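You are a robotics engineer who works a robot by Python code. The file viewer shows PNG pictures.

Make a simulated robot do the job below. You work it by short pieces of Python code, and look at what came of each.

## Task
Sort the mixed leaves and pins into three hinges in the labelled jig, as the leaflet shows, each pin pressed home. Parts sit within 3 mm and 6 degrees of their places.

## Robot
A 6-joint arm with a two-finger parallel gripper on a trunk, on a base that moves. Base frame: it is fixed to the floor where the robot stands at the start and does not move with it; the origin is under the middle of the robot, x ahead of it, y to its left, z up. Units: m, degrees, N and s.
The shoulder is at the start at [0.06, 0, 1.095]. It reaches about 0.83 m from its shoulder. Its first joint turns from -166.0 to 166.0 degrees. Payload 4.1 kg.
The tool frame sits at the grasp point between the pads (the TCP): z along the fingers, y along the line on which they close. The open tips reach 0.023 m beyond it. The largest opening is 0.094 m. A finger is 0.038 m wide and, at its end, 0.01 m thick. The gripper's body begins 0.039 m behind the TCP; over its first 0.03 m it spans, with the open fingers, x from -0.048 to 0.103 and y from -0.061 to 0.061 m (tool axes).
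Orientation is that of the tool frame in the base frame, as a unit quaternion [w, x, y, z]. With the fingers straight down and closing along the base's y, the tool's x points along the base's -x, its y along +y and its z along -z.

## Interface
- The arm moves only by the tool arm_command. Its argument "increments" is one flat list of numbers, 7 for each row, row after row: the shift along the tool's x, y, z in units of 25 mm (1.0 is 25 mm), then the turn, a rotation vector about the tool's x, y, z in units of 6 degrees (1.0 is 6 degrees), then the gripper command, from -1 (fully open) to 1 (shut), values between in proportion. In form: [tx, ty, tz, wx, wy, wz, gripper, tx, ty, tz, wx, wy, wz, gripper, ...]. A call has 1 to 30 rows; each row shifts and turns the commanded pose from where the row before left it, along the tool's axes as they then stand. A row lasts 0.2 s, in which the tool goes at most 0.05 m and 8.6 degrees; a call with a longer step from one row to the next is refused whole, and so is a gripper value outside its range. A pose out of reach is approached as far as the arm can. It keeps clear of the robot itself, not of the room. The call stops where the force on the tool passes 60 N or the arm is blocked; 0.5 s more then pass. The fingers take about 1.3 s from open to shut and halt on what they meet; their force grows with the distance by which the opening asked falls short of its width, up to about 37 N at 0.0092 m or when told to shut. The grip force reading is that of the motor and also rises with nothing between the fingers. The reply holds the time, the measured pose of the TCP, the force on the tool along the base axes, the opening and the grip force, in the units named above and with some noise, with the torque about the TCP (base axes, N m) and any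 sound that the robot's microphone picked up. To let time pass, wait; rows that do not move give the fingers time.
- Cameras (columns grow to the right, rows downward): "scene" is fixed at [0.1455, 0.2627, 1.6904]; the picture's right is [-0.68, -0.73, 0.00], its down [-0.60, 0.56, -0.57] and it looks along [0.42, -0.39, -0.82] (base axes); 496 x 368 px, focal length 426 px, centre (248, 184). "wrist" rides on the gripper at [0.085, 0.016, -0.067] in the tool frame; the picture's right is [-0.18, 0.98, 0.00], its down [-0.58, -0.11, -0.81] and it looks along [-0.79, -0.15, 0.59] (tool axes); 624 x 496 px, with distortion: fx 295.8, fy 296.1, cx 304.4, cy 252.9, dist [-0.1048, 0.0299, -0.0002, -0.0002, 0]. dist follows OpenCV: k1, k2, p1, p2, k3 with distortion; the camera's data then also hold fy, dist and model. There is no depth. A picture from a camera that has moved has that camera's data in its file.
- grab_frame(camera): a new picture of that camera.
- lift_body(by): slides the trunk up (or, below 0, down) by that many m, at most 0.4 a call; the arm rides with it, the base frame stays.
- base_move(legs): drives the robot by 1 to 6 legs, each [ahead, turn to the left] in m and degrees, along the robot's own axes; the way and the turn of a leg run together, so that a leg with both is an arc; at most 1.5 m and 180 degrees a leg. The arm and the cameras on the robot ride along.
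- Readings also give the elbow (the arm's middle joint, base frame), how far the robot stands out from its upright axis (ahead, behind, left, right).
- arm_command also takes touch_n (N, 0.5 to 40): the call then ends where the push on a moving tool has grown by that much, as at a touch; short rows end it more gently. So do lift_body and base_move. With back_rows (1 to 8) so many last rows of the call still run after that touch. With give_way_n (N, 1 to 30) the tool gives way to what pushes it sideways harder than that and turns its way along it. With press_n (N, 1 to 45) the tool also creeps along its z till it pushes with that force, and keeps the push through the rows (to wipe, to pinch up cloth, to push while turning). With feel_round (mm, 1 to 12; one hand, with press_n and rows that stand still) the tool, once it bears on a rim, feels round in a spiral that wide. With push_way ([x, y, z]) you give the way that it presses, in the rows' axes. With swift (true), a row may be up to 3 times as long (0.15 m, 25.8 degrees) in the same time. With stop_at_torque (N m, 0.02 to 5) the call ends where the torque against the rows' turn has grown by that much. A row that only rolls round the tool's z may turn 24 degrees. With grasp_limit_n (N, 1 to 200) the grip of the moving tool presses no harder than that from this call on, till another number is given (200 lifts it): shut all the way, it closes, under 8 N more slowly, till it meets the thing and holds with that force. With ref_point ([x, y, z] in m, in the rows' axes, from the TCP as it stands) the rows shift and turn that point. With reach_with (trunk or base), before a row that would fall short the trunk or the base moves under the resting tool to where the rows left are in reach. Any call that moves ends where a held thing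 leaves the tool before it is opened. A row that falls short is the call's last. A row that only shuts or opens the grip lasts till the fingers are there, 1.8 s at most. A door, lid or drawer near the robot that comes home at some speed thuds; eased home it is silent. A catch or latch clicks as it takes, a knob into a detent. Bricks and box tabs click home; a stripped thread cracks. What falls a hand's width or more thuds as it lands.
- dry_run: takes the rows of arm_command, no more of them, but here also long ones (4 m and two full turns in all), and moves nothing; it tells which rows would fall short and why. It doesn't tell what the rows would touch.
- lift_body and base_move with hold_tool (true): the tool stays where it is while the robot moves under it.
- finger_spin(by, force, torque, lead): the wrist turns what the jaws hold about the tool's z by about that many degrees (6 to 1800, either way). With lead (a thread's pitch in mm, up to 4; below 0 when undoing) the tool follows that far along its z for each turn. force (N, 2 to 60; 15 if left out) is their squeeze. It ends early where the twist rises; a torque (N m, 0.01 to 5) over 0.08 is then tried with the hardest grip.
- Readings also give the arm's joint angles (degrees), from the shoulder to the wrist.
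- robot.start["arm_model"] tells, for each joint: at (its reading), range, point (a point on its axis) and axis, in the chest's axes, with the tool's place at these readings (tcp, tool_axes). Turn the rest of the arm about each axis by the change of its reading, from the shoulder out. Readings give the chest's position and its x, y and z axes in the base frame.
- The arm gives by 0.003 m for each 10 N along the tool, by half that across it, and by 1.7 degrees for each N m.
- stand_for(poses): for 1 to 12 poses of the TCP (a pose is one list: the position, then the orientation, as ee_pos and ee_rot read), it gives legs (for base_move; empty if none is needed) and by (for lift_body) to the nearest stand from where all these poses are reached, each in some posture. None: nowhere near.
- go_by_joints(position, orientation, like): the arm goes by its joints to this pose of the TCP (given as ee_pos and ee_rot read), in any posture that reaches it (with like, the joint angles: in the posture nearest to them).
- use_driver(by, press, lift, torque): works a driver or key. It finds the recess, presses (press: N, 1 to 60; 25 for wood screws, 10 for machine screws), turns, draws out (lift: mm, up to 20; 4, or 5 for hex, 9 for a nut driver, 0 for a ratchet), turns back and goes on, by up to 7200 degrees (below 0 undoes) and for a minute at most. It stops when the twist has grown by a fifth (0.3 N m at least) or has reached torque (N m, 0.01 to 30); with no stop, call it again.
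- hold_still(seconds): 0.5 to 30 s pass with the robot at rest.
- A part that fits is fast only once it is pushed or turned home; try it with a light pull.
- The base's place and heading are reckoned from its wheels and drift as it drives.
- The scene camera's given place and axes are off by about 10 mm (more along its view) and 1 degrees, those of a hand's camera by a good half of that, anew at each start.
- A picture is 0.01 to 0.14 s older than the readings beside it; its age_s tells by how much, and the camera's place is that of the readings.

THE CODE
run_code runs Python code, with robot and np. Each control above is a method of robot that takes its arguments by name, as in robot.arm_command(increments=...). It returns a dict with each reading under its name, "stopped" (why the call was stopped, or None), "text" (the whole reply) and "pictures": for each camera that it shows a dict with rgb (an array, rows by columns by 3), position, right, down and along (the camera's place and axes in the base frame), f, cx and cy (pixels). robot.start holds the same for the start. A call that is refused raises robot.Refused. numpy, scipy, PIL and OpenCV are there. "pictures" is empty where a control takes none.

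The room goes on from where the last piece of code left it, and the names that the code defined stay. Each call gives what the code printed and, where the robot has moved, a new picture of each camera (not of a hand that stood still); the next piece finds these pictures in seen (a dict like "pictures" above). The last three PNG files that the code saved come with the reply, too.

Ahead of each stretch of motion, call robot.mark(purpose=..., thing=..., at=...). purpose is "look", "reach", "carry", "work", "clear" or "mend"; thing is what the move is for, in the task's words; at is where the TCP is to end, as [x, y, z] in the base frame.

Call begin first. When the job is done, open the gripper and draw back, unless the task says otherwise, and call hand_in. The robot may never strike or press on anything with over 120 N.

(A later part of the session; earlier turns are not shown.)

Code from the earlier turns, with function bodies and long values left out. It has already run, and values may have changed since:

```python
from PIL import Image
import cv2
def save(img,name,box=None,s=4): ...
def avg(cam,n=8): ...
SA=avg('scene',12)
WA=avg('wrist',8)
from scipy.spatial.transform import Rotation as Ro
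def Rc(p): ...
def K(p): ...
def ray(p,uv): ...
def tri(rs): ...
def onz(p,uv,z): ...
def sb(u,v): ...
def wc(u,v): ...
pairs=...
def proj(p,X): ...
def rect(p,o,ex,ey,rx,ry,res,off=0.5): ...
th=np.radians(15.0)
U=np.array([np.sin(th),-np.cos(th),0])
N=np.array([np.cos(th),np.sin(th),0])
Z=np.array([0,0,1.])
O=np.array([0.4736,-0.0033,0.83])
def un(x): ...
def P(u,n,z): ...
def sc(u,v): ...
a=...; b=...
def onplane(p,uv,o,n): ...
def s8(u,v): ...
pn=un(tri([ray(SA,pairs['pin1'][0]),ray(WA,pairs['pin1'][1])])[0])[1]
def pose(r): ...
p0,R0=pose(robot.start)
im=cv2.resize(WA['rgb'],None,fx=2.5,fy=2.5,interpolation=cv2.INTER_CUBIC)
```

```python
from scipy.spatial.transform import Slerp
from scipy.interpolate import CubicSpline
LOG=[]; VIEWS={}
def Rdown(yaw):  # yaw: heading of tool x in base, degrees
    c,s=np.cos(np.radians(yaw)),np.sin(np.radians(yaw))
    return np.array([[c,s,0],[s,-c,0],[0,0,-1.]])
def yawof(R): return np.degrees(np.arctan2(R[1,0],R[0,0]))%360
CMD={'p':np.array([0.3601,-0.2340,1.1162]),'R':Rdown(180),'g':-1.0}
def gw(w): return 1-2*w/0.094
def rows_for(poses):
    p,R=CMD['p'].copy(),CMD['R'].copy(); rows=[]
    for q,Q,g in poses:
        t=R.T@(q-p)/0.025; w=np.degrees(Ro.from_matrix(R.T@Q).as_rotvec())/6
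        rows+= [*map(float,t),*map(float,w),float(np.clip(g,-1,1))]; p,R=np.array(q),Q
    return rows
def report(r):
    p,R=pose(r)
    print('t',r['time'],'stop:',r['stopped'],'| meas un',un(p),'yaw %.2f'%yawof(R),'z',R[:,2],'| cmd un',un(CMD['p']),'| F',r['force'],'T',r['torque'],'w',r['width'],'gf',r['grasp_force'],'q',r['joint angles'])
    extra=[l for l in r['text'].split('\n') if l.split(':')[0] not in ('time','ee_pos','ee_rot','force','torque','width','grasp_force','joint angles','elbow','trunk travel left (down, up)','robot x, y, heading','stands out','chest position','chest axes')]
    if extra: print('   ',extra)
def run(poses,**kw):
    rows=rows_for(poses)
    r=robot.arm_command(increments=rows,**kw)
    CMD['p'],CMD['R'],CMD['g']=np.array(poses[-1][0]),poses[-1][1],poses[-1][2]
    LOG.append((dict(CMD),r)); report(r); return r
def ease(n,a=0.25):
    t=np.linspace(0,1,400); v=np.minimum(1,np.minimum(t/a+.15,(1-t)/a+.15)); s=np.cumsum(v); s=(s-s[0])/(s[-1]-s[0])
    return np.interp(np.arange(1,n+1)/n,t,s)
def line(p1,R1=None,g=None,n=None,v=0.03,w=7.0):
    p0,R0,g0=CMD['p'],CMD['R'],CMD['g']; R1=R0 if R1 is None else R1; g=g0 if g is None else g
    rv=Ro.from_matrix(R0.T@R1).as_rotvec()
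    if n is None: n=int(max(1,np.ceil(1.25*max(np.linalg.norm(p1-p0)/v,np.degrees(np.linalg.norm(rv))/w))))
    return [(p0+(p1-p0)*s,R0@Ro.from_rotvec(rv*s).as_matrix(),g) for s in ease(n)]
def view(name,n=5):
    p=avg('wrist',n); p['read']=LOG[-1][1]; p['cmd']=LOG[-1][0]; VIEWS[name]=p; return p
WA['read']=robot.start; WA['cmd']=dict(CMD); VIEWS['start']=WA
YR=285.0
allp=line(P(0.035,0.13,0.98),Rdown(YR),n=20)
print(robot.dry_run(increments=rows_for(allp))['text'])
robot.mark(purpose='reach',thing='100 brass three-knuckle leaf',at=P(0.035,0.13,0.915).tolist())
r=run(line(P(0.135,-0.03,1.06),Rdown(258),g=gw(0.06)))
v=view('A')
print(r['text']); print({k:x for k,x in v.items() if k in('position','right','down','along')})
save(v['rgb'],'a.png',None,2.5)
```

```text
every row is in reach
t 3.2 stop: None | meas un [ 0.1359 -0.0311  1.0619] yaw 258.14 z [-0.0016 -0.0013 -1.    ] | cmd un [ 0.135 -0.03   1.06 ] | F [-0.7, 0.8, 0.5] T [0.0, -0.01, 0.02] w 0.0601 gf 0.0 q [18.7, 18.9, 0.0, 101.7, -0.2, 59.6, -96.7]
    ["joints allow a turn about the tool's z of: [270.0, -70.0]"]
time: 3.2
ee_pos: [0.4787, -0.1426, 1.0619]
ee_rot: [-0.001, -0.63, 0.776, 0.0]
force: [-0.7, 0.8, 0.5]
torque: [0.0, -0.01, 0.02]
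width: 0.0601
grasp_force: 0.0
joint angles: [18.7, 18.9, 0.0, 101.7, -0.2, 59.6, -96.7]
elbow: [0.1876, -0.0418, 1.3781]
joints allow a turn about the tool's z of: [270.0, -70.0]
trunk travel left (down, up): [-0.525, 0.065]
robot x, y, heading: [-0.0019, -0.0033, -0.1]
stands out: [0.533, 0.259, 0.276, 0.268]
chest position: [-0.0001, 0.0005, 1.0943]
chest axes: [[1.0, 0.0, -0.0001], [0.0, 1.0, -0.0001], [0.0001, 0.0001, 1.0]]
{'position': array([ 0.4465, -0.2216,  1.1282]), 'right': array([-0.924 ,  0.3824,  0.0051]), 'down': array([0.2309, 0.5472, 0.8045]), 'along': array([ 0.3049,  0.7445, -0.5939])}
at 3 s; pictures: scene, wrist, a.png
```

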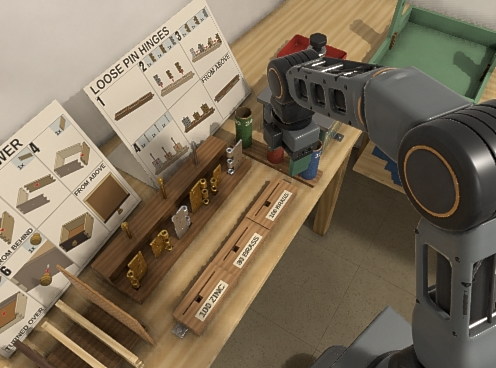

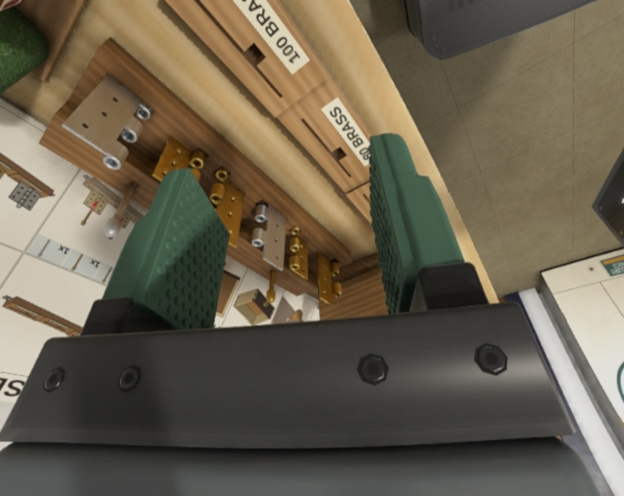

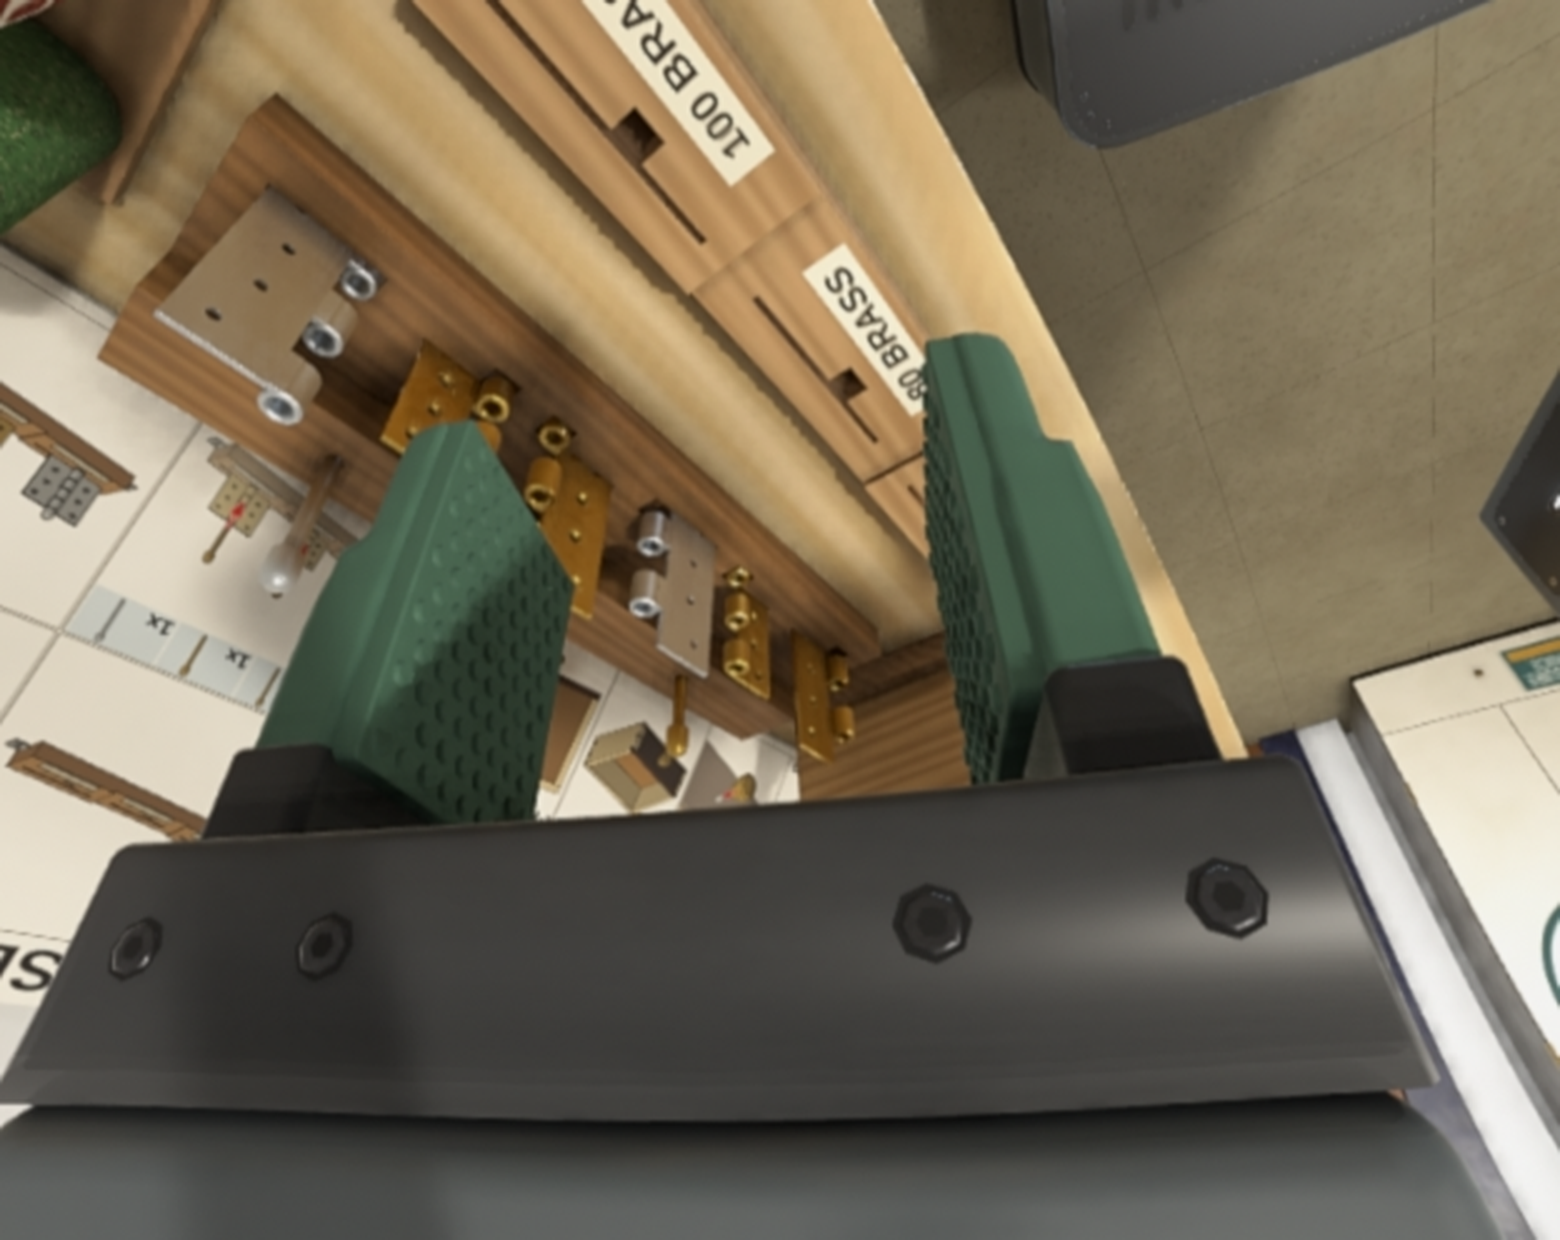

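```python
r=run(line(P(0.09,0.06,1.01),Rdown(YR),g=gw(0.045)))
v=view('B'); save(v['rgb'],'a.png',None,2.5)
r=run(line(P(0.04,0.128,0.97),Rdown(YR),g=gw(0.034)))
v=view('C'); save(v['rgb'],'b.png',None,2.5)
for k,v in VIEWS.items():
    p,R=pose(v['read']); Rt=v['cmd']['R']
    print(k,R.T@(v['position']-p),Rt.T@(v['position']-v['cmd']['p']),np.degrees(Ro.from_matrix(R.T@Rc(v)).as_rotvec()))
```

```text
t 4.8 stop: None | meas un [0.0909 0.0585 1.011 ] yaw 285.11 z [ 0. -0. -1.] | cmd un [0.09 0.06 1.01] | F [-0.2, 1.2, 0.0] T [0.01, 0.0, 0.01] w 0.0449 gf 0.1 q [8.8, 32.2, 0.0, 90.5, 0.0, 57.4, -113.9]
    ["joints allow a turn about the tool's z of: [280.0, -50.0]"]
t 6.2 stop: None | meas un [0.0415 0.1291 0.9718] yaw 285.11 z [-0.0028 -0.0004 -1.    ] | cmd un [0.04  0.128 0.97 ] | F [0.3, 0.3, -0.9] T [-0.01, -0.02, 0.03] w 0.0337 gf 0.0 q [1.0, 43.9, 0.0, 77.9, -0.1, 58.3, -106.0]
    ["joints allow a turn about the tool's z of: [270.0, -60.0]"]
start [ 0.0832  0.0152 -0.0673] [ 0.0839  0.0157 -0.0675] [-39.0299 -46.8534  92.3553]
A [ 0.084   0.0154 -0.0662] [ 0.0853  0.0157 -0.0682] [-38.9706 -46.5743  92.464 ]
B [ 0.0852  0.0154 -0.0676] [ 0.0862  0.0167 -0.0686] [-38.864  -46.6546  92.2895]
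C [ 0.083   0.0169 -0.0669] [ 0.0846  0.0155 -0.0687] [-38.657  -46.7127  92.2819]
at 6 s; pictures: scene, wrist, a.png, b.png
```

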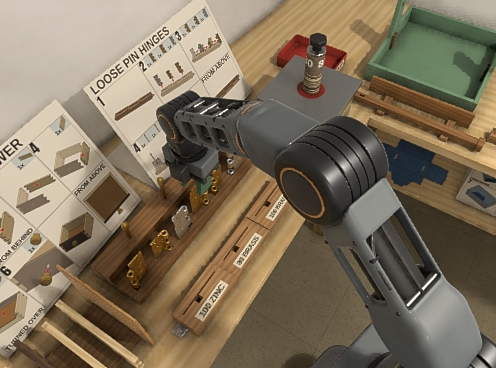

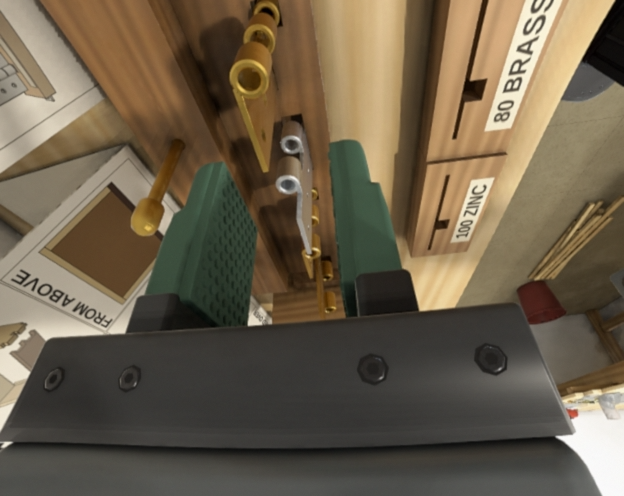

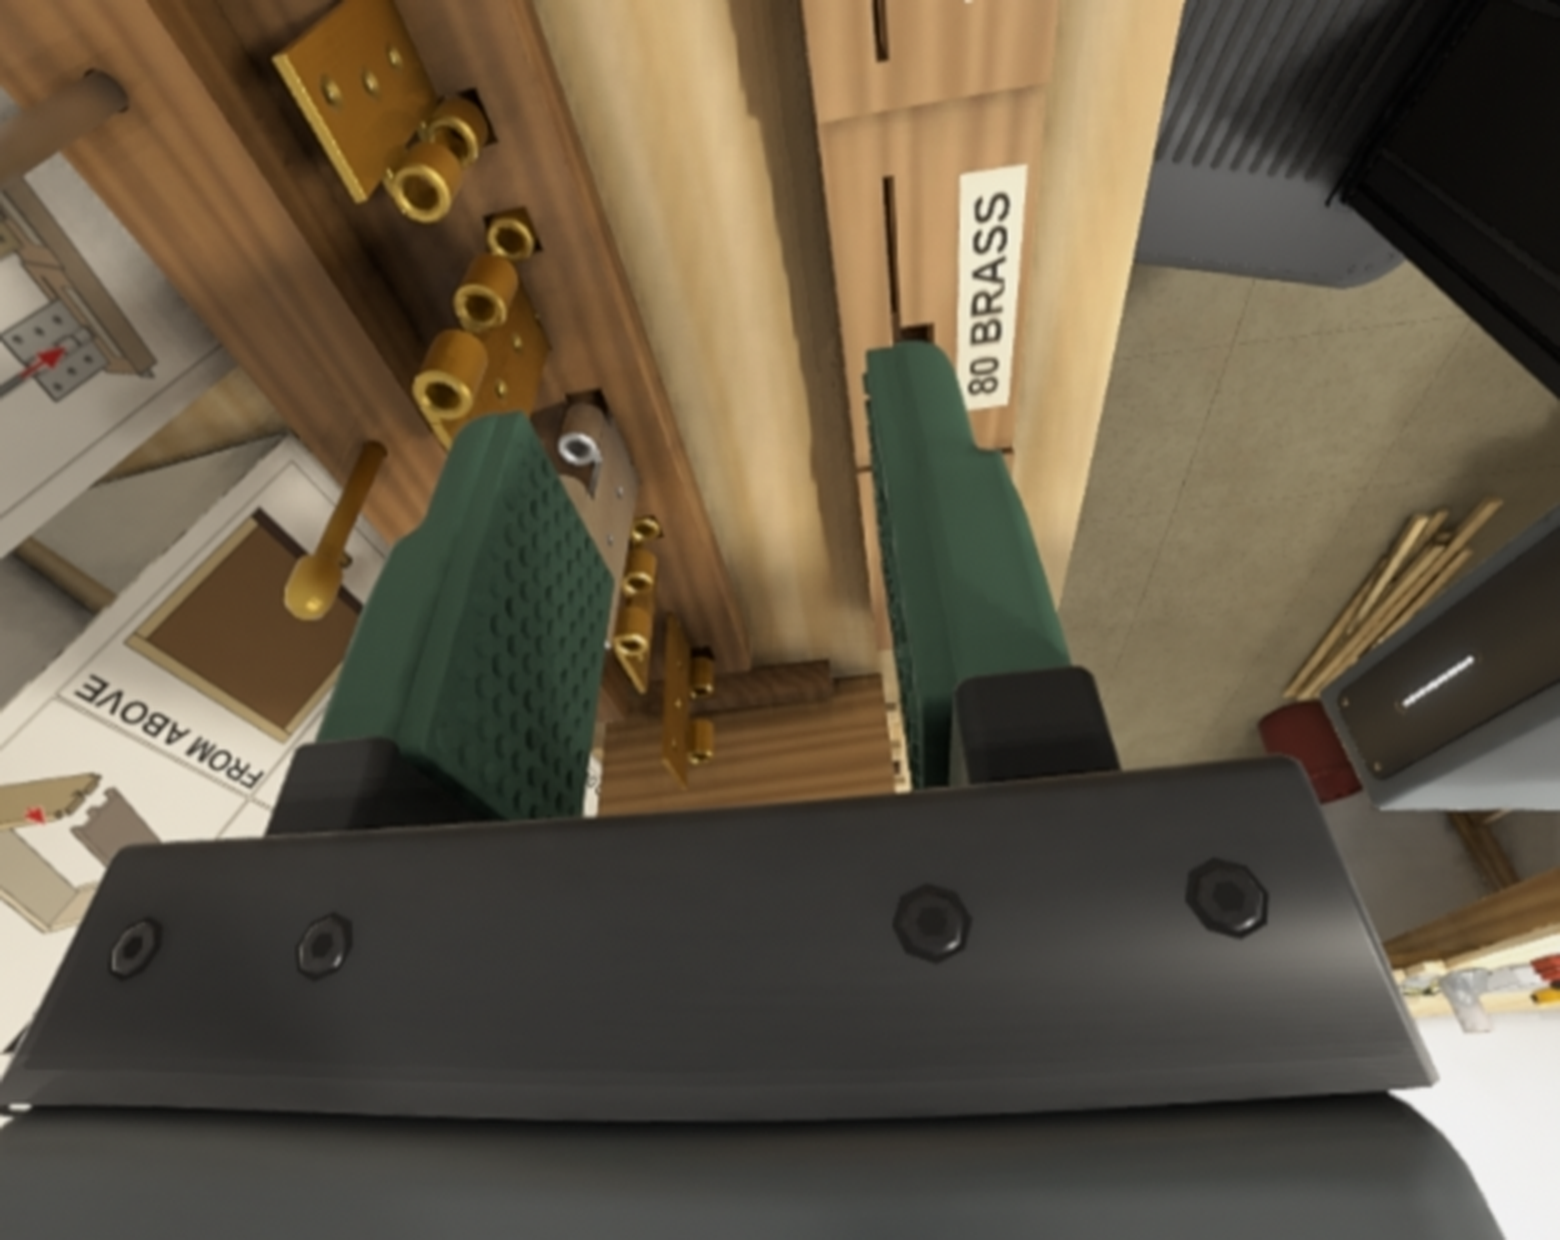

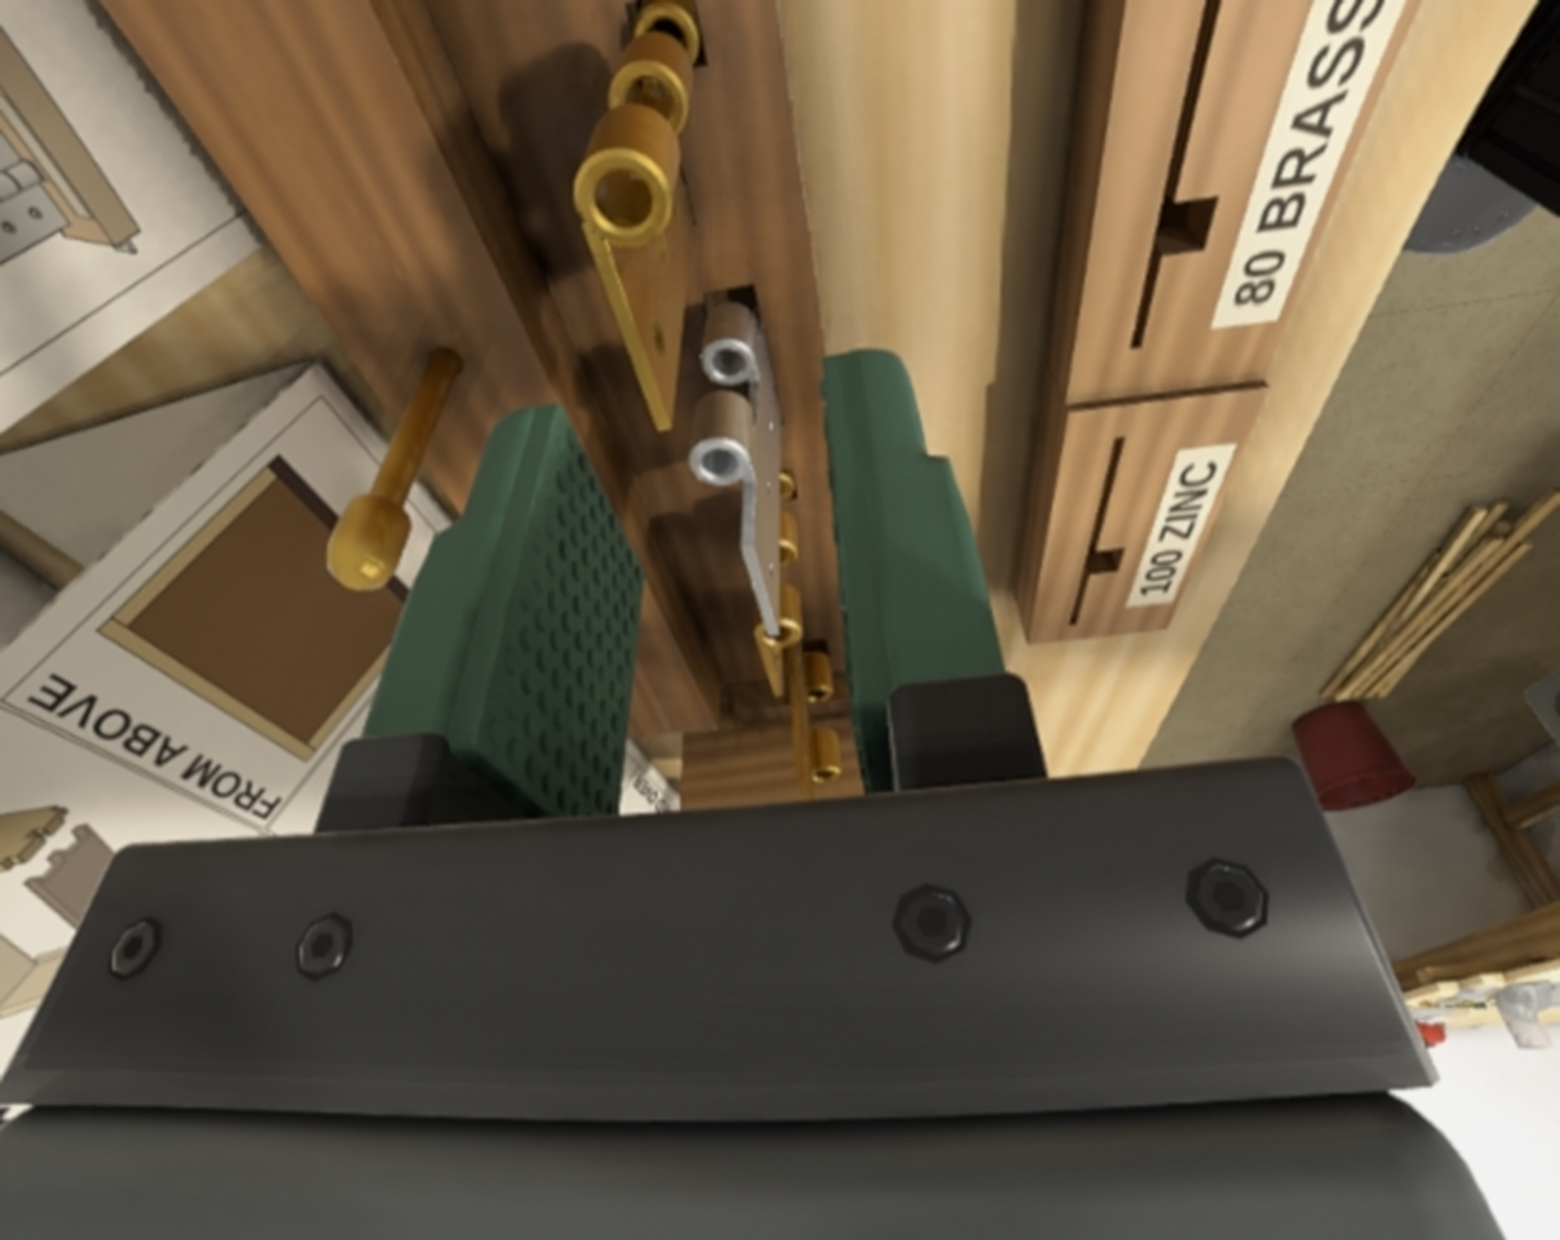

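```python
from scipy.optimize import least_squares
# nominal (given) mount
Rm0=Ro.from_matrix([v['cmd']['R'].T@Rc(v) for v in VIEWS.values()]).mean().as_matrix()
Rm0b=Ro.from_matrix([pose(v['read'])[1].T@Rc(v) for v in VIEWS.values()]).mean().as_matrix()
print(Rm0,'\n',Rm0b)
Rm0=Rm0b; tm0=np.array([0.0846,0.0158,-0.0672])
def orth(R): u,_,vt=np.linalg.svd(R); return u@vt
def toolpose(v):
    R=orth(Rc(v))@Rm0.T; return v['position']-R@tm0,R
CAL={'x':np.zeros(6)}
def mount(x=None):
    x=CAL['x'] if x is None else x
    return tm0+x[:3],Ro.from_rotvec(x[3:6]).as_matrix()@Rm0
def camat(v,p,R,x=None):
    t,Rm=mount(x); Q=R@Rm
    c={k:v[k] for k in('f','fy','cx','cy','dist','rgb')}; c.update(position=p+R@t,right=Q[:,0],down=Q[:,1],along=Q[:,2]); return c
def cam(v,x=None,d=None):
    if isinstance(v,str): v=VIEWS[v]
    p,R=toolpose(v)
    d=v.get('d') if d is None else d
    if d is not None: p=p+d[:3]; R=Ro.from_rotvec(d[3:]).as_matrix()@R
    return camat(v,p,R,x)
def camtool(v,x=None):
    if isinstance(v,str): v=VIEWS[v]
    return camat(v,np.zeros(3),np.eye(3),x)
h=lambda u,v:(u/2.5,v/2.5)
man={
'l80a':{'start':wc(701,345),'A':h(843,244),'B':h(1027,165)},
'l80b':{'start':wc(708,404),'A':h(803,273),'B':h(961,174)},
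'l80c':{'start':wc(1048,211),'B':h(1008,404),'C':h(1278,321)},
'l80d':{'start':wc(1036,275),'A':h(913,415),'C':h(1211,329)},
'l100c':{'start':wc(551,412),'A':h(773,153)},
'l100d':{'start':wc(560,468),'A':h(732,185)},
's80l':{'start':wc(701,470),'A':h(757,298),'B':h(888,176)},
's80s':{'start':wc(1040,349),'A':h(877,442),'C':h(1136,348)},
's100s':{'A':h(704,242),'B':h(883,61)},
'szl':{'start':wc(1175,307),'A':h(910,486),'C':h(1121,437)},
'L6top':{'start':wc(486,982),'A':h(279,406)},
'L6mid':{'start':wc(467,898),'A':h(322,339)},
'L6bot':{'start':wc(447,823),'A':h(358,281)},
'L4top':{'B':h(443,394),'C':h(622,196)},
'L4mid':{'A':h(541,495),'B':h(480,306)},
'L4bot':{'A':h(554,436),'B':h(510,238)},
'L3top':{'start':wc(975,803),'A':h(644,606),'C':h(718,461)},
'L3bot':{'start':wc(927,723),'A':h(651,545),'B':h(579,449),'C':h(728,360)},
'L2top':{'start':wc(1208,738),'A':h(738,667),'B':h(631,645),'C':h(778,633)},
'L2mid':{'start':wc(1151,676),'A':h(738,620),'B':h(637,581)},
'L2bot':{'start':wc(1107,615),'A':h(738,576),'B':h(646,529)},
'L5bot':{'A':h(492,405),'B':h(452,130)},
'lf1':{'B':h(289,437),'C':h(317,366)},
'lf2':{'B':h(128,640),'C':h(99,632)},
'lf3':{'B':h(286,739),'C':h(310,763)},
}
fing={'start':(0.094,h(361,445),h(486,596),h(1061,325)),'A':(0.060,h(474,421),h(573,583),h(927,343)),'B':(0.045,h(524,412),h(613,576),h(867,351)),'C':(0.034,h(559,406),h(643,572),h(823,357))}
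def BA(obs,fing=None,sp=0.0003,sr=0.0006,sf=0.5,verbose=True,x0=None):
    names=list(obs); vs=sorted({k for o in obs.values() for k in o})
    X0=np.array([tri([ray(cam(k),uv) for k,uv in obs[n].items()])[0] for n in names])
    idx={k:[i for i,n in enumerate(names) if k in obs[n]] for k in vs}
    uvs={k:np.array([obs[names[i]][k] for i in idx[k]]) for k in vs}
    nv=len(vs); n0=10+6*nv
    def res(x):
        X=x[n0:].reshape(-1,3); out=[]
        for j,k in enumerate(vs):
            out.append(((proj(cam(k,x[:6],x[10+6*j:16+6*j]),X[idx[k]])-uvs[k])/0.3).ravel())
        d=x[10:n0].reshape(-1,6); out+=[(d[:,:3]/sp).ravel(),(d[:,3:]/sr).ravel(),x[:3]/0.007,x[3:6]/0.012]
        fx1,fx2,fz,fy=x[6:10]
        out.append(np.array([(fx1+fx2)/0.0005,(fx1-fx2-0.038)/0.002,(fz-0.023)/0.0007,fy/0.001]))
        for k,(w,a,b,c) in (fing or {}).items():
            y=w/2+fy
            out.append(((proj(camtool(k,x[:6]),np.array([[fx1,-y,fz],[fx2,-y,fz],[fx1,y,fz]]))-np.array([a,b,c]))/sf).ravel())
        return np.concatenate(out)
    x=np.concatenate([CAL['x'],[0.019,-0.019,0.023,0],np.zeros(6*nv),X0.ravel()])
    s=least_squares(res,x,loss='soft_l1',f_scale=1.5,x_scale=1e-3,max_nfev=60)
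    x=s.x; cov=np.linalg.pinv(s.jac.T@s.jac); sd=np.sqrt(np.diag(cov))
    if verbose:
        print('mount dt',x[:3]*1e3,'+-',sd[:3]*1e3,'drot',np.degrees(x[3:6]),'+-',np.degrees(sd[3:6])); print('finger',x[6:10]*1e3)
        for j,k in enumerate(vs):
            e=proj(cam(k,x[:6],x[10+6*j:16+6*j]),x[n0:].reshape(-1,3)[idx[k]])-uvs[k]
            print(k,len(e),'rms %.2f'%np.sqrt((e**2).mean()),x[10+6*j:13+6*j]*1e3,np.degrees(x[13+6*j:16+6*j]))
    return x[:6],{k:x[10+6*j:16+6*j] for j,k in enumerate(vs)},dict(zip(names,x[n0:].reshape(-1,3)))
x,d,X=BA(man,None)
x,d,X=BA(man,fing)
CAL['x']=x
for k in X: print(k,un(X[k]))
```

```text
[[-0.1818 -0.5824 -0.7923]
 [ 0.9833 -0.1095 -0.1451]
 [-0.0022 -0.8055  0.5926]] 
 [[-0.1839 -0.5815 -0.7925]
 [ 0.983  -0.1099 -0.1474]
 [-0.0014 -0.8061  0.5918]]
mount dt [-9.0588  4.4936 -0.3657] +- [1.0324 1.0216 6.9947] drot [-0.0249 -0.6807  0.6641] +- [0.093  0.1027 0.2385]
finger [ 19. -19.  23.  -0.]
A 20 rms 0.31 [ 0.2635 -0.3261  0.0397] [-0.0065 -0.0073 -0.0305]
B 16 rms 0.25 [-0.3908  0.3094  0.04  ] [ 0.0121 -0.0113  0.0245]
C 11 rms 0.16 [ 0.0624 -0.095  -0.201 ] [-0.0077  0.0108  0.0007]
start 17 rms 0.15 [0.0059 0.1047 0.107 ] [ 0.01   -0.002   0.0019]
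mount dt [-10.4041   4.7338   7.1778] +- [0.422  0.2354 0.8106] drot [-0.0063 -0.6143  0.4558] +- [0.0662 0.0875 0.1054]
finger [ 18.1354 -17.9843  22.9346   1.079 ]
A 20 rms 0.30 [ 0.4899 -0.5481  0.0248] [-0.0095 -0.0124 -0.0413]
B 16 rms 0.25 [-0.2076  0.3311  0.0448] [ 0.0137 -0.013   0.018 ]
C 11 rms 0.16 [-0.066  -0.0712 -0.1349] [-0.0065  0.0164  0.0001]
start 17 rms 0.15 [-0.0788  0.1609  0.0605] [0.0076 0.0019 0.0139]
l80a [ 0.0628 -0.0238  0.835 ]
l80b [ 0.0627 -0.0042  0.8344]
l80c [-0.0271 -0.0235  0.8349]
l80d [-0.028  -0.0044  0.833 ]
l100c [ 0.1072 -0.0228  0.8372]
l100d [ 0.1081 -0.0049  0.8393]
s80l [0.0658 0.0175 0.8343]
s80s [-0.0308  0.018   0.8342]
s100s [0.098  0.0173 0.8383]
szl [-0.0631  0.0179  0.8379]
L6top [0.1757 0.1398 0.9157]
L6mid [0.1753 0.1409 0.8738]
L6bot [0.1758 0.1387 0.8345]
L4top [0.0721 0.136  0.9196]
L4mid [0.071  0.1376 0.8766]
L4bot [0.0718 0.1371 0.8372]
L3top [0.0011 0.1393 0.8971]
L3bot [0.0018 0.1377 0.8579]
L2top [-0.0686  0.1371  0.8985]
L2mid [-0.0672  0.137   0.8666]
L2bot [-0.0684  0.1367  0.834 ]
L5bot [0.1092 0.1326 0.8538]
lf1 [0.0032 0.2834 0.8158]
lf2 [-0.017   0.3423  0.9054]
lf3 [-0.0655  0.2906  0.9306]
at 6 s; pictures: none, as the robot has not moved
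```

```python
for k in d: VIEWS[k]['d']=d[k]
def gray(rgb): return cv2.cvtColor(rgb,cv2.COLOR_RGB2GRAY).astype(np.float32)
def gmask(v):
    # True where the gripper (and a margin) hides the room
    m=np.zeros((496,624),np.uint8); cv2.fillPoly(m,[np.array([[0,430],[40,330],[525,295],[580,430],[610,496],[0,496]])],1)
    w=v['read']['width']; c=camtool(v)
    for s in(1,-1):
        pts=np.array([[x,s*(w/2+y),z] for x in(-.021,.021) for y,z in((-.001,.025),(.013,.025),(.02,0.0),(.024,-.04),(-.001,-.04))])
        cv2.fillConvexPoly(m,cv2.convexHull(proj(c,pts).astype(np.int32)),1)
    if 'held' in v:
        cv2.fillConvexPoly(m,cv2.convexHull(proj(c,v['held']).astype(np.int32)),1)
    m[:3]=1;m[:,:3]=1;m[:,-3:]=1
    return cv2.dilate(m,np.ones((5,5),np.uint8))
def patch(k,c,X,e1,e2,res,hw):
    v=VIEWS[k]
    if 'g' not in v: v['g']=gray(v['f32']); v['m']=gmask(v)
    a=np.arange(-hw,hw+1)*res
    G=X+a[None,:,None]*e1+a[:,None,None]*e2
    uv=(proj(c,G)-.5).astype(np.float32)
    m=cv2.remap(v['m'],uv[...,0],uv[...,1],cv2.INTER_NEAREST,borderValue=1)
    return cv2.remap(v['g'],uv[...,0],uv[...,1],cv2.INTER_CUBIC),m
def match_plane(keys,o,e1,e2,r1,r2,res=0.0005,hw=14,sr=5,tag='p',nmax=60,thr=0.93,blur=1.2):
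    cams={k:cam(k) for k in keys}; out={}; taken=[]
    for k0 in keys:
        v=VIEWS[k0]; patch(k0,cams[k0],o,e1,e2,res,2)
        a=np.arange(*r1,res); b=np.arange(*r2,res); G=o+a[None,:,None]*e1+b[:,None,None]*e2
        uv=(proj(cams[k0],G)-.5).astype(np.float32)
        im=cv2.remap(v['g'],uv[...,0],uv[...,1],cv2.INTER_CUBIC); m=cv2.remap(v['m'],uv[...,0],uv[...,1],cv2.INTER_NEAREST,borderValue=1)
        m=1-cv2.dilate(m,np.ones((2*hw+1,2*hw+1),np.uint8))
        if m.sum()==0: continue
        c=cv2.goodFeaturesToTrack(cv2.GaussianBlur(im,(0,0),1.5),nmax,0.03,hw,mask=m,blockSize=11)
        if c is None: continue
        for cx,cy in c.reshape(-1,2):
            X=G[int(cy),int(cx)]
            if any(np.linalg.norm(X-t)<hw*res for t in taken): continue
            T,mm=patch(k0,cams[k0],X,e1,e2,res,hw)
            if T.std()<4: continue
            T=cv2.GaussianBlur(T,(0,0),blur)[2:-2,2:-2]; ob={k0:proj(cams[k0],X)}
            for k in keys:
                if k==k0: continue
                S,mm=patch(k,cams[k],X,e1,e2,res,hw+sr)
                if mm[sr:-sr,sr:-sr].any(): continue
                cc=cv2.matchTemplate(cv2.GaussianBlur(S,(0,0),blur)[2:-2,2:-2],T,cv2.TM_CCOEFF_NORMED)
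                j,i=np.unravel_index(cc.argmax(),cc.shape)
                if cc[j,i]<thr or not(0<i<2*sr and 0<j<2*sr): continue
                g=np.array([cc[j,i+1]-cc[j,i-1],cc[j+1,i]-cc[j-1,i]])/2
                hxy=(cc[j+1,i+1]+cc[j-1,i-1]-cc[j+1,i-1]-cc[j-1,i+1])/4
                H=np.array([[cc[j,i+1]+cc[j,i-1]-2*cc[j,i],hxy],[hxy,cc[j+1,i]+cc[j-1,i]-2*cc[j,i]]])
                if np.linalg.eigvalsh(H).max()>-0.006: continue
                dd=np.array([i-sr,j-sr])-np.linalg.solve(H,g)
                ob[k]=proj(cams[k],X+res*(dd[0]*e1+dd[1]*e2))
            if len(ob)>1: out[f'{tag}{len(out)}']=ob; taken.append(X)
    return out
keys=list(VIEWS)
auto=match_plane(keys,P(0,0,0.836),U,N,(-.21,.23),(-.04,.04),tag='j',sr=7)
lfn=np.cross(X['lf2']-X['lf1'],X['lf3']-X['lf1']); lfn/=np.linalg.norm(lfn); e1=np.cross(lfn,Z); e1/=np.linalg.norm(e1); e1*=np.sign(e1@U); e2=np.cross(lfn,e1); e2*=np.sign(e2[2]); print(lfn,e1,e2)
auto.update(match_plane(keys,X['lf1'],e1,e2,(-.25,0.0),(0,.3),tag='l',res=0.0008,sr=8))
from collections import Counter
print(len(auto),Counter(tuple(sorted(o)) for o in auto.values()))
x,d,X=BA({**man,**auto},fing)
CAL['x']=x
for k in d: VIEWS[k]['d']=d[k]
def zoom(k,box,s,name,marks=(),lines=(),tool=False,grid=10):
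    v=VIEWS[k] if isinstance(k,str) else k
    c=(camtool(v) if tool else cam(v)) if 'read' in v else v
    im=Image.fromarray(v['rgb']).crop(box); im=np.array(im.resize((im.width*s,im.height*s),Image.BICUBIC))
    f=lambda X:((proj(c,np.array(X))-np.array(box[:2]))*s)
    for L in lines: cv2.polylines(im,[(f(L)*16-8).astype(np.int32)],False,(255,0,255),1,cv2.LINE_AA,4)
    for M in marks: cv2.drawMarker(im,tuple(f(M).astype(int)),(0,255,255),cv2.MARKER_CROSS,9,1)
    if name: Image.fromarray(im).save(name)
    return im
zoom('C',(210,0,330,200),7,'a.png'); zoom('B',(150,60,270,200),9,'b.png')
for k in man: print(k,un(X[k]))
```

```text
[-0.2593 -0.8408  0.4751] [ 0.9556 -0.2947 -0.    ] [0.14   0.454  0.8799]
45 Counter({('C', 'start'): 14, ('A', 'start'): 13, ('A', 'B', 'start'): 5, ('A', 'C', 'start'): 5, ('A', 'B', 'C', 'start'): 3, ('A', 'B'): 2, ('A', 'C'): 2, ('B', 'C'): 1})
mount dt [-10.3323   4.6595   7.1573] +- [0.3966 0.2308 0.8059] drot [-0.026  -0.6204  0.418 ] +- [0.0639 0.0763 0.1019]
finger [ 18.173  -17.9792  22.934    1.0788]
A 50 rms 0.36 [ 0.4738 -0.4127 -0.0363] [-0.019  -0.0029 -0.0547]
B 27 rms 0.20 [-0.2001  0.3122  0.0769] [ 0.0188 -0.017   0.0358]
C 36 rms 0.10 [-0.0102 -0.0591  0.0045] [-0.0025  0.0224 -0.007 ]
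start 57 rms 0.11 [-0.1395  0.1094 -0.0443] [0.0001 0.0006 0.0157]
l80a [ 0.0627 -0.0239  0.8349]
l80b [ 0.0626 -0.0044  0.8342]
l80c [-0.0272 -0.0237  0.8348]
l80d [-0.0282 -0.0046  0.833 ]
l100c [ 0.107  -0.0229  0.8371]
l100d [ 0.108  -0.005   0.8392]
s80l [0.0658 0.0175 0.8341]
s80s [-0.031   0.0178  0.8341]
s100s [0.098  0.0173 0.8382]
szl [-0.0633  0.0177  0.8378]
L6top [0.1755 0.1397 0.9156]
L6mid [0.1751 0.1407 0.8738]
L6bot [0.1756 0.1385 0.8346]
L4top [0.072  0.1361 0.9194]
L4mid [0.0706 0.1379 0.876 ]
L4bot [0.0715 0.1373 0.8366]
L3top [0.0008 0.1395 0.8968]
L3bot [0.0015 0.1378 0.8576]
L2top [-0.069   0.1371  0.8983]
L2mid [-0.0675  0.137   0.8664]
L2bot [-0.0687  0.1366  0.8338]
L5bot [0.1091 0.1327 0.8536]
lf1 [0.003  0.2835 0.8157]
lf2 [-0.0137  0.3363  0.9087]
lf3 [-0.0688  0.2938  0.9289]
at 6 s; pictures: a.png, b.png
```

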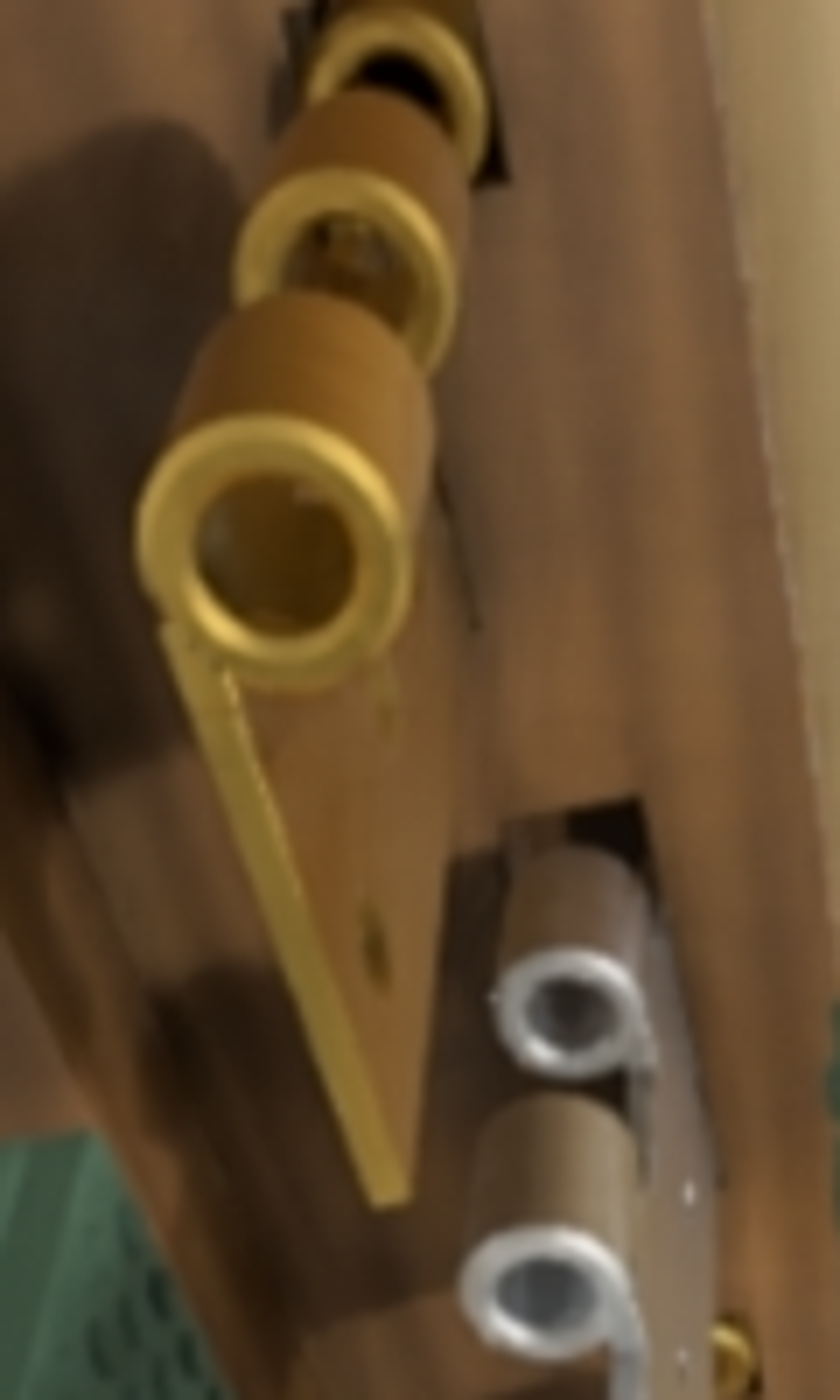

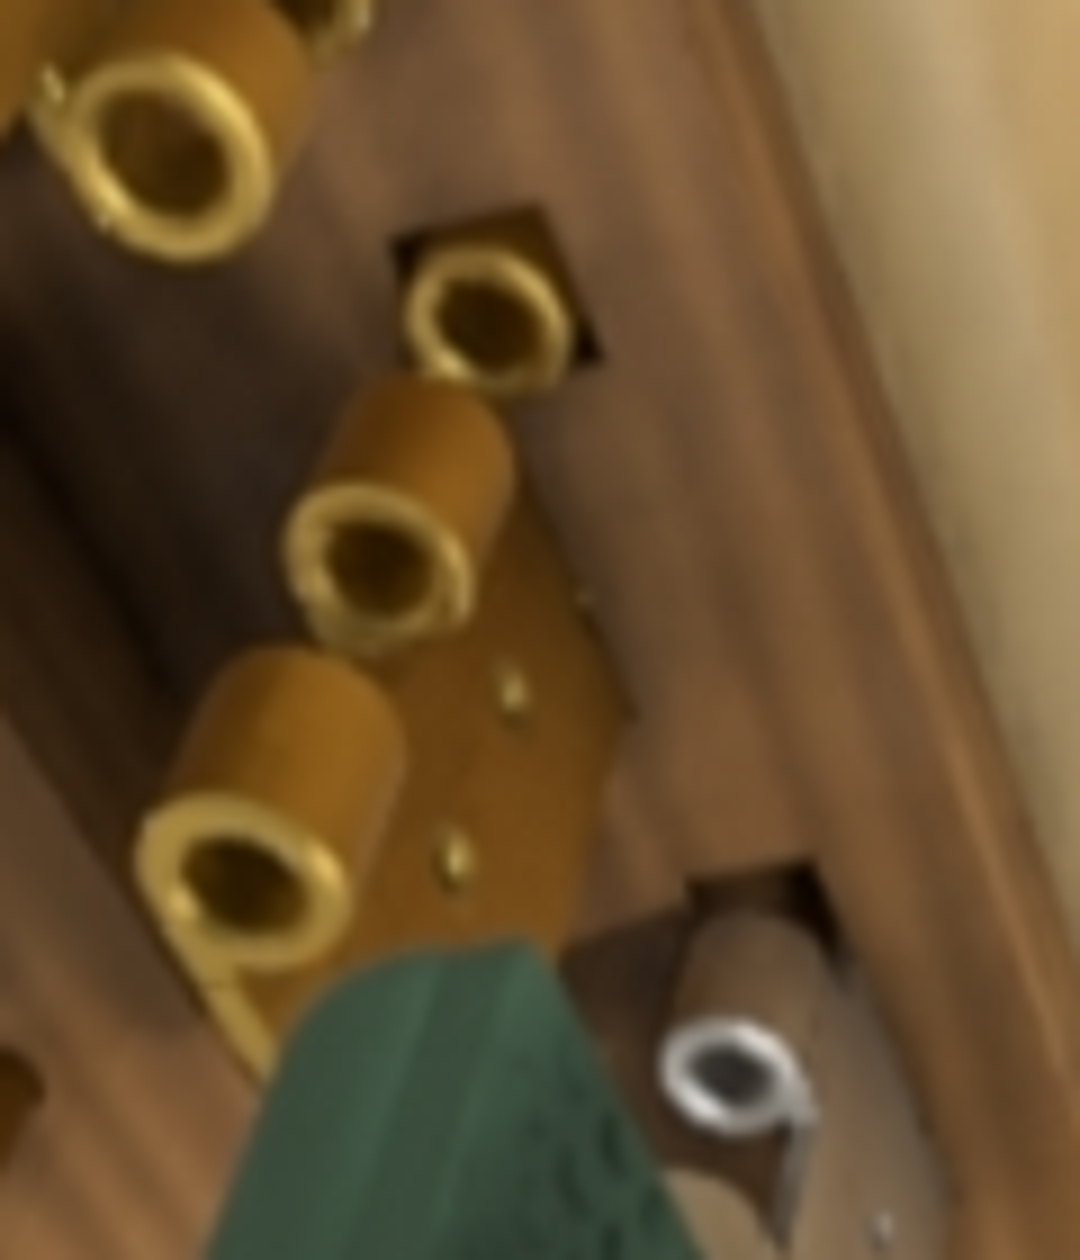

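```python
zc=lambda u,v:(210+u/7,v/7); zb=lambda u,v:(150+u/9,60+v/9)
cC,cB=cam('C'),cam('B')
for a,b in [(zc(275,551),zb(243,880)),(zc(346,282),zb(378,566)),(zc(397,105),zb(488,320)),(zc(572,1013),zb(732,1075))]:
    x_,e=tri([ray(cC,a),ray(cB,b)]); print(un(x_),e)
zt=0.9195
for uv in [(162,625),(267,920),(372,1208),(232,680),(320,935),(410,1198),(138,545),(413,560),(270,415),(280,688),(197,551),(357,555)]:
    print(uv,un(onz(cC,zc(*uv),zt)))
for uv in [(392,243),(540,205),(603,358),(692,882),(812,860),(630,720)]: print(uv,un(onz(cB,zb(*uv),0.8385)))
for uv in [(508,180),(640,797),(505,822),(285,12)]: print(uv,un(onz(cC,zc(*uv),0.8385)))
print(tri([ray(cB,zb(603,358)),ray(cC,zc(508,180))]),tri([ray(cB,zb(812,860)),ray(cC,zc(640,797))]))
for k,v in VIEWS.items():
    p,R=toolpose(v); print(k,un(p),un(p)-un(v['cmd']['p']),np.degrees(Ro.from_matrix(v['cmd']['R'].T@R).as_rotvec()), pose(v['read'])[0]-p)
```

```text
[0.0722 0.1359 0.92  ] [np.float64(0.00011501844639482588), np.float64(0.00011501844639474898)]
[0.0724 0.1358 0.8803] [np.float64(2.9724909707830508e-05), np.float64(2.972490970802272e-05)]
[0.0724 0.1358 0.8399] [np.float64(7.617298284227708e-05), np.float64(7.617298284227385e-05)]
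[0.0028 0.1371 0.8602] [np.float64(4.1820541486941124e-05), np.float64(4.182054148706328e-05)]
(162, 625) [0.0694 0.1431 0.9195]
(267, 920) [0.0514 0.1434 0.9195]
(372, 1208) [0.0292 0.1436 0.9195]
(232, 680) [0.0658 0.1405 0.9195]
(320, 935) [0.0497 0.1406 0.9195]
(410, 1198) [0.0295 0.1408 0.9195]
(138, 545) [0.0737 0.1428 0.9195]
(413, 560) [0.0699 0.129  0.9195]
(270, 415) [0.0783 0.134  0.9195]
(280, 688) [0.0648 0.138  0.9195]
(197, 551) [0.0727 0.1399 0.9195]
(357, 555) [0.0708 0.1318 0.9195]
(392, 243) [0.0801 0.1417 0.8385]
(540, 205) [0.0803 0.1277 0.8385]
(603, 358) [0.0664 0.1279 0.8385]
(692, 882) [0.0115 0.1416 0.8385]
(812, 860) [0.0115 0.1282 0.8385]
(630, 720) [0.0311 0.1402 0.8385]
(508, 180) [0.0653 0.1288 0.8385]
(640, 797) [0.0114 0.1289 0.8385]
(505, 822) [0.0114 0.1425 0.8385]
(285, 12) [0.0796 0.1426 0.8385]
(array([ 0.6152, -0.0321,  0.8343]), [np.float64(0.00021988586124925528), np.float64(0.00021988586124920313)]) (array([0.6009, 0.0203, 0.8363]), [np.float64(8.82737541597583e-05), np.float64(8.827375415985227e-05)])
start [ 0.1937 -0.1686  1.1166] [0.0002 0.0008 0.0004] [-0.0071 -0.0731 -0.0636] [-0.0016  0.0007 -0.0004]
A [ 0.1355 -0.0306  1.0608] [ 0.0005 -0.0006  0.0008] [-0.2369  0.109  -0.1112] [-0.0004 -0.0005  0.0011]
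B [0.0916 0.0588 1.0114] [ 0.0016 -0.0012  0.0014] [ 0.0126  0.0325 -0.18  ] [-0.0005  0.0005 -0.0004]
C [0.0401 0.1281 0.9713] [0.0001 0.0001 0.0013] [-0.0014  0.1141 -0.1317] [ 0.0013 -0.0012  0.0005]
at 6 s; pictures: none, as the robot has not moved
```

```python
def curve(pts,R1=None,g=None,n=None,v=0.03,w=7.0,rs=(0,1),a=0.25):
    # smooth Bezier path from the commanded pose through control points
    C=np.array([CMD['p']]+list(pts)); R0=CMD['R']; R1=R0 if R1 is None else R1; g=CMD['g'] if g is None else g
    t=np.linspace(0,1,300); from scipy.special import comb
    m=len(C)-1; B=sum(comb(m,i)*(t**i*(1-t)**(m-i))[:,None]*C[i] for i in range(m+1))
    L=np.r_[0,np.cumsum(np.linalg.norm(np.diff(B,axis=0),axis=1))]
    rv=Ro.from_matrix(R0.T@R1).as_rotvec()
    if n is None: n=int(max(1,np.ceil(1.25*max(L[-1]/v,np.degrees(np.linalg.norm(rv))/w/(rs[1]-rs[0])))))
    out=[]
    for s in ease(n,a):
        q=np.array([np.interp(s*L[-1],L,B[:,i]) for i in range(3)])
        out.append((q,R0@Ro.from_rotvec(rv*np.clip((s-rs[0])/(rs[1]-rs[0]),0,1)).as_matrix(),g))
    return out
def state(k):
    v=VIEWS[k]; p,R=toolpose(v)
    print(k,'FK',un(p),'err',(un(p)-un(v['cmd']['p']))*1e3,'yaw %.2f'%yawof(R),'z.U,N deg',np.degrees([R[:,2]@U,R[:,2]@N]))
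    return p,R
r=run(curve([P(0.044,0.142,0.955),P(0.044,0.142,0.915)],Rdown(284.3),g=gw(0.02),v=0.015))
v=view('D'); state('D')
zoom('D',(200,60,380,330),5,'a.png',lines=[[P(0.0653,0.1418,0.92),P(0.0294,0.1422,0.92)],[P(0.0723+.007*np.cos(a),0.1359+.007*np.sin(a),0.92) for a in np.linspace(0,6.3,30)]]);
```

```text
t 7.6 stop: None | meas un [0.0441 0.1421 0.9151] yaw 284.70 z [-0.0056 -0.0007 -1.    ] | cmd un [0.044 0.142 0.915] | F [0.2, -0.3, -0.6] T [0.01, -0.04, 0.01] w 0.0199 gf 0.1 q [0.9, 51.9, 0.0, 73.7, 0.0, 54.6, -105.5]
    ["joints allow a turn about the tool's z of: [270.0, -60.0]"]
D FK [0.0435 0.142  0.9144] err [-0.5139  0.0217 -0.5758] yaw 284.67 z.U,N deg [-0.035  -0.0969]
at 8 s; pictures: scene, wrist, a.png
```

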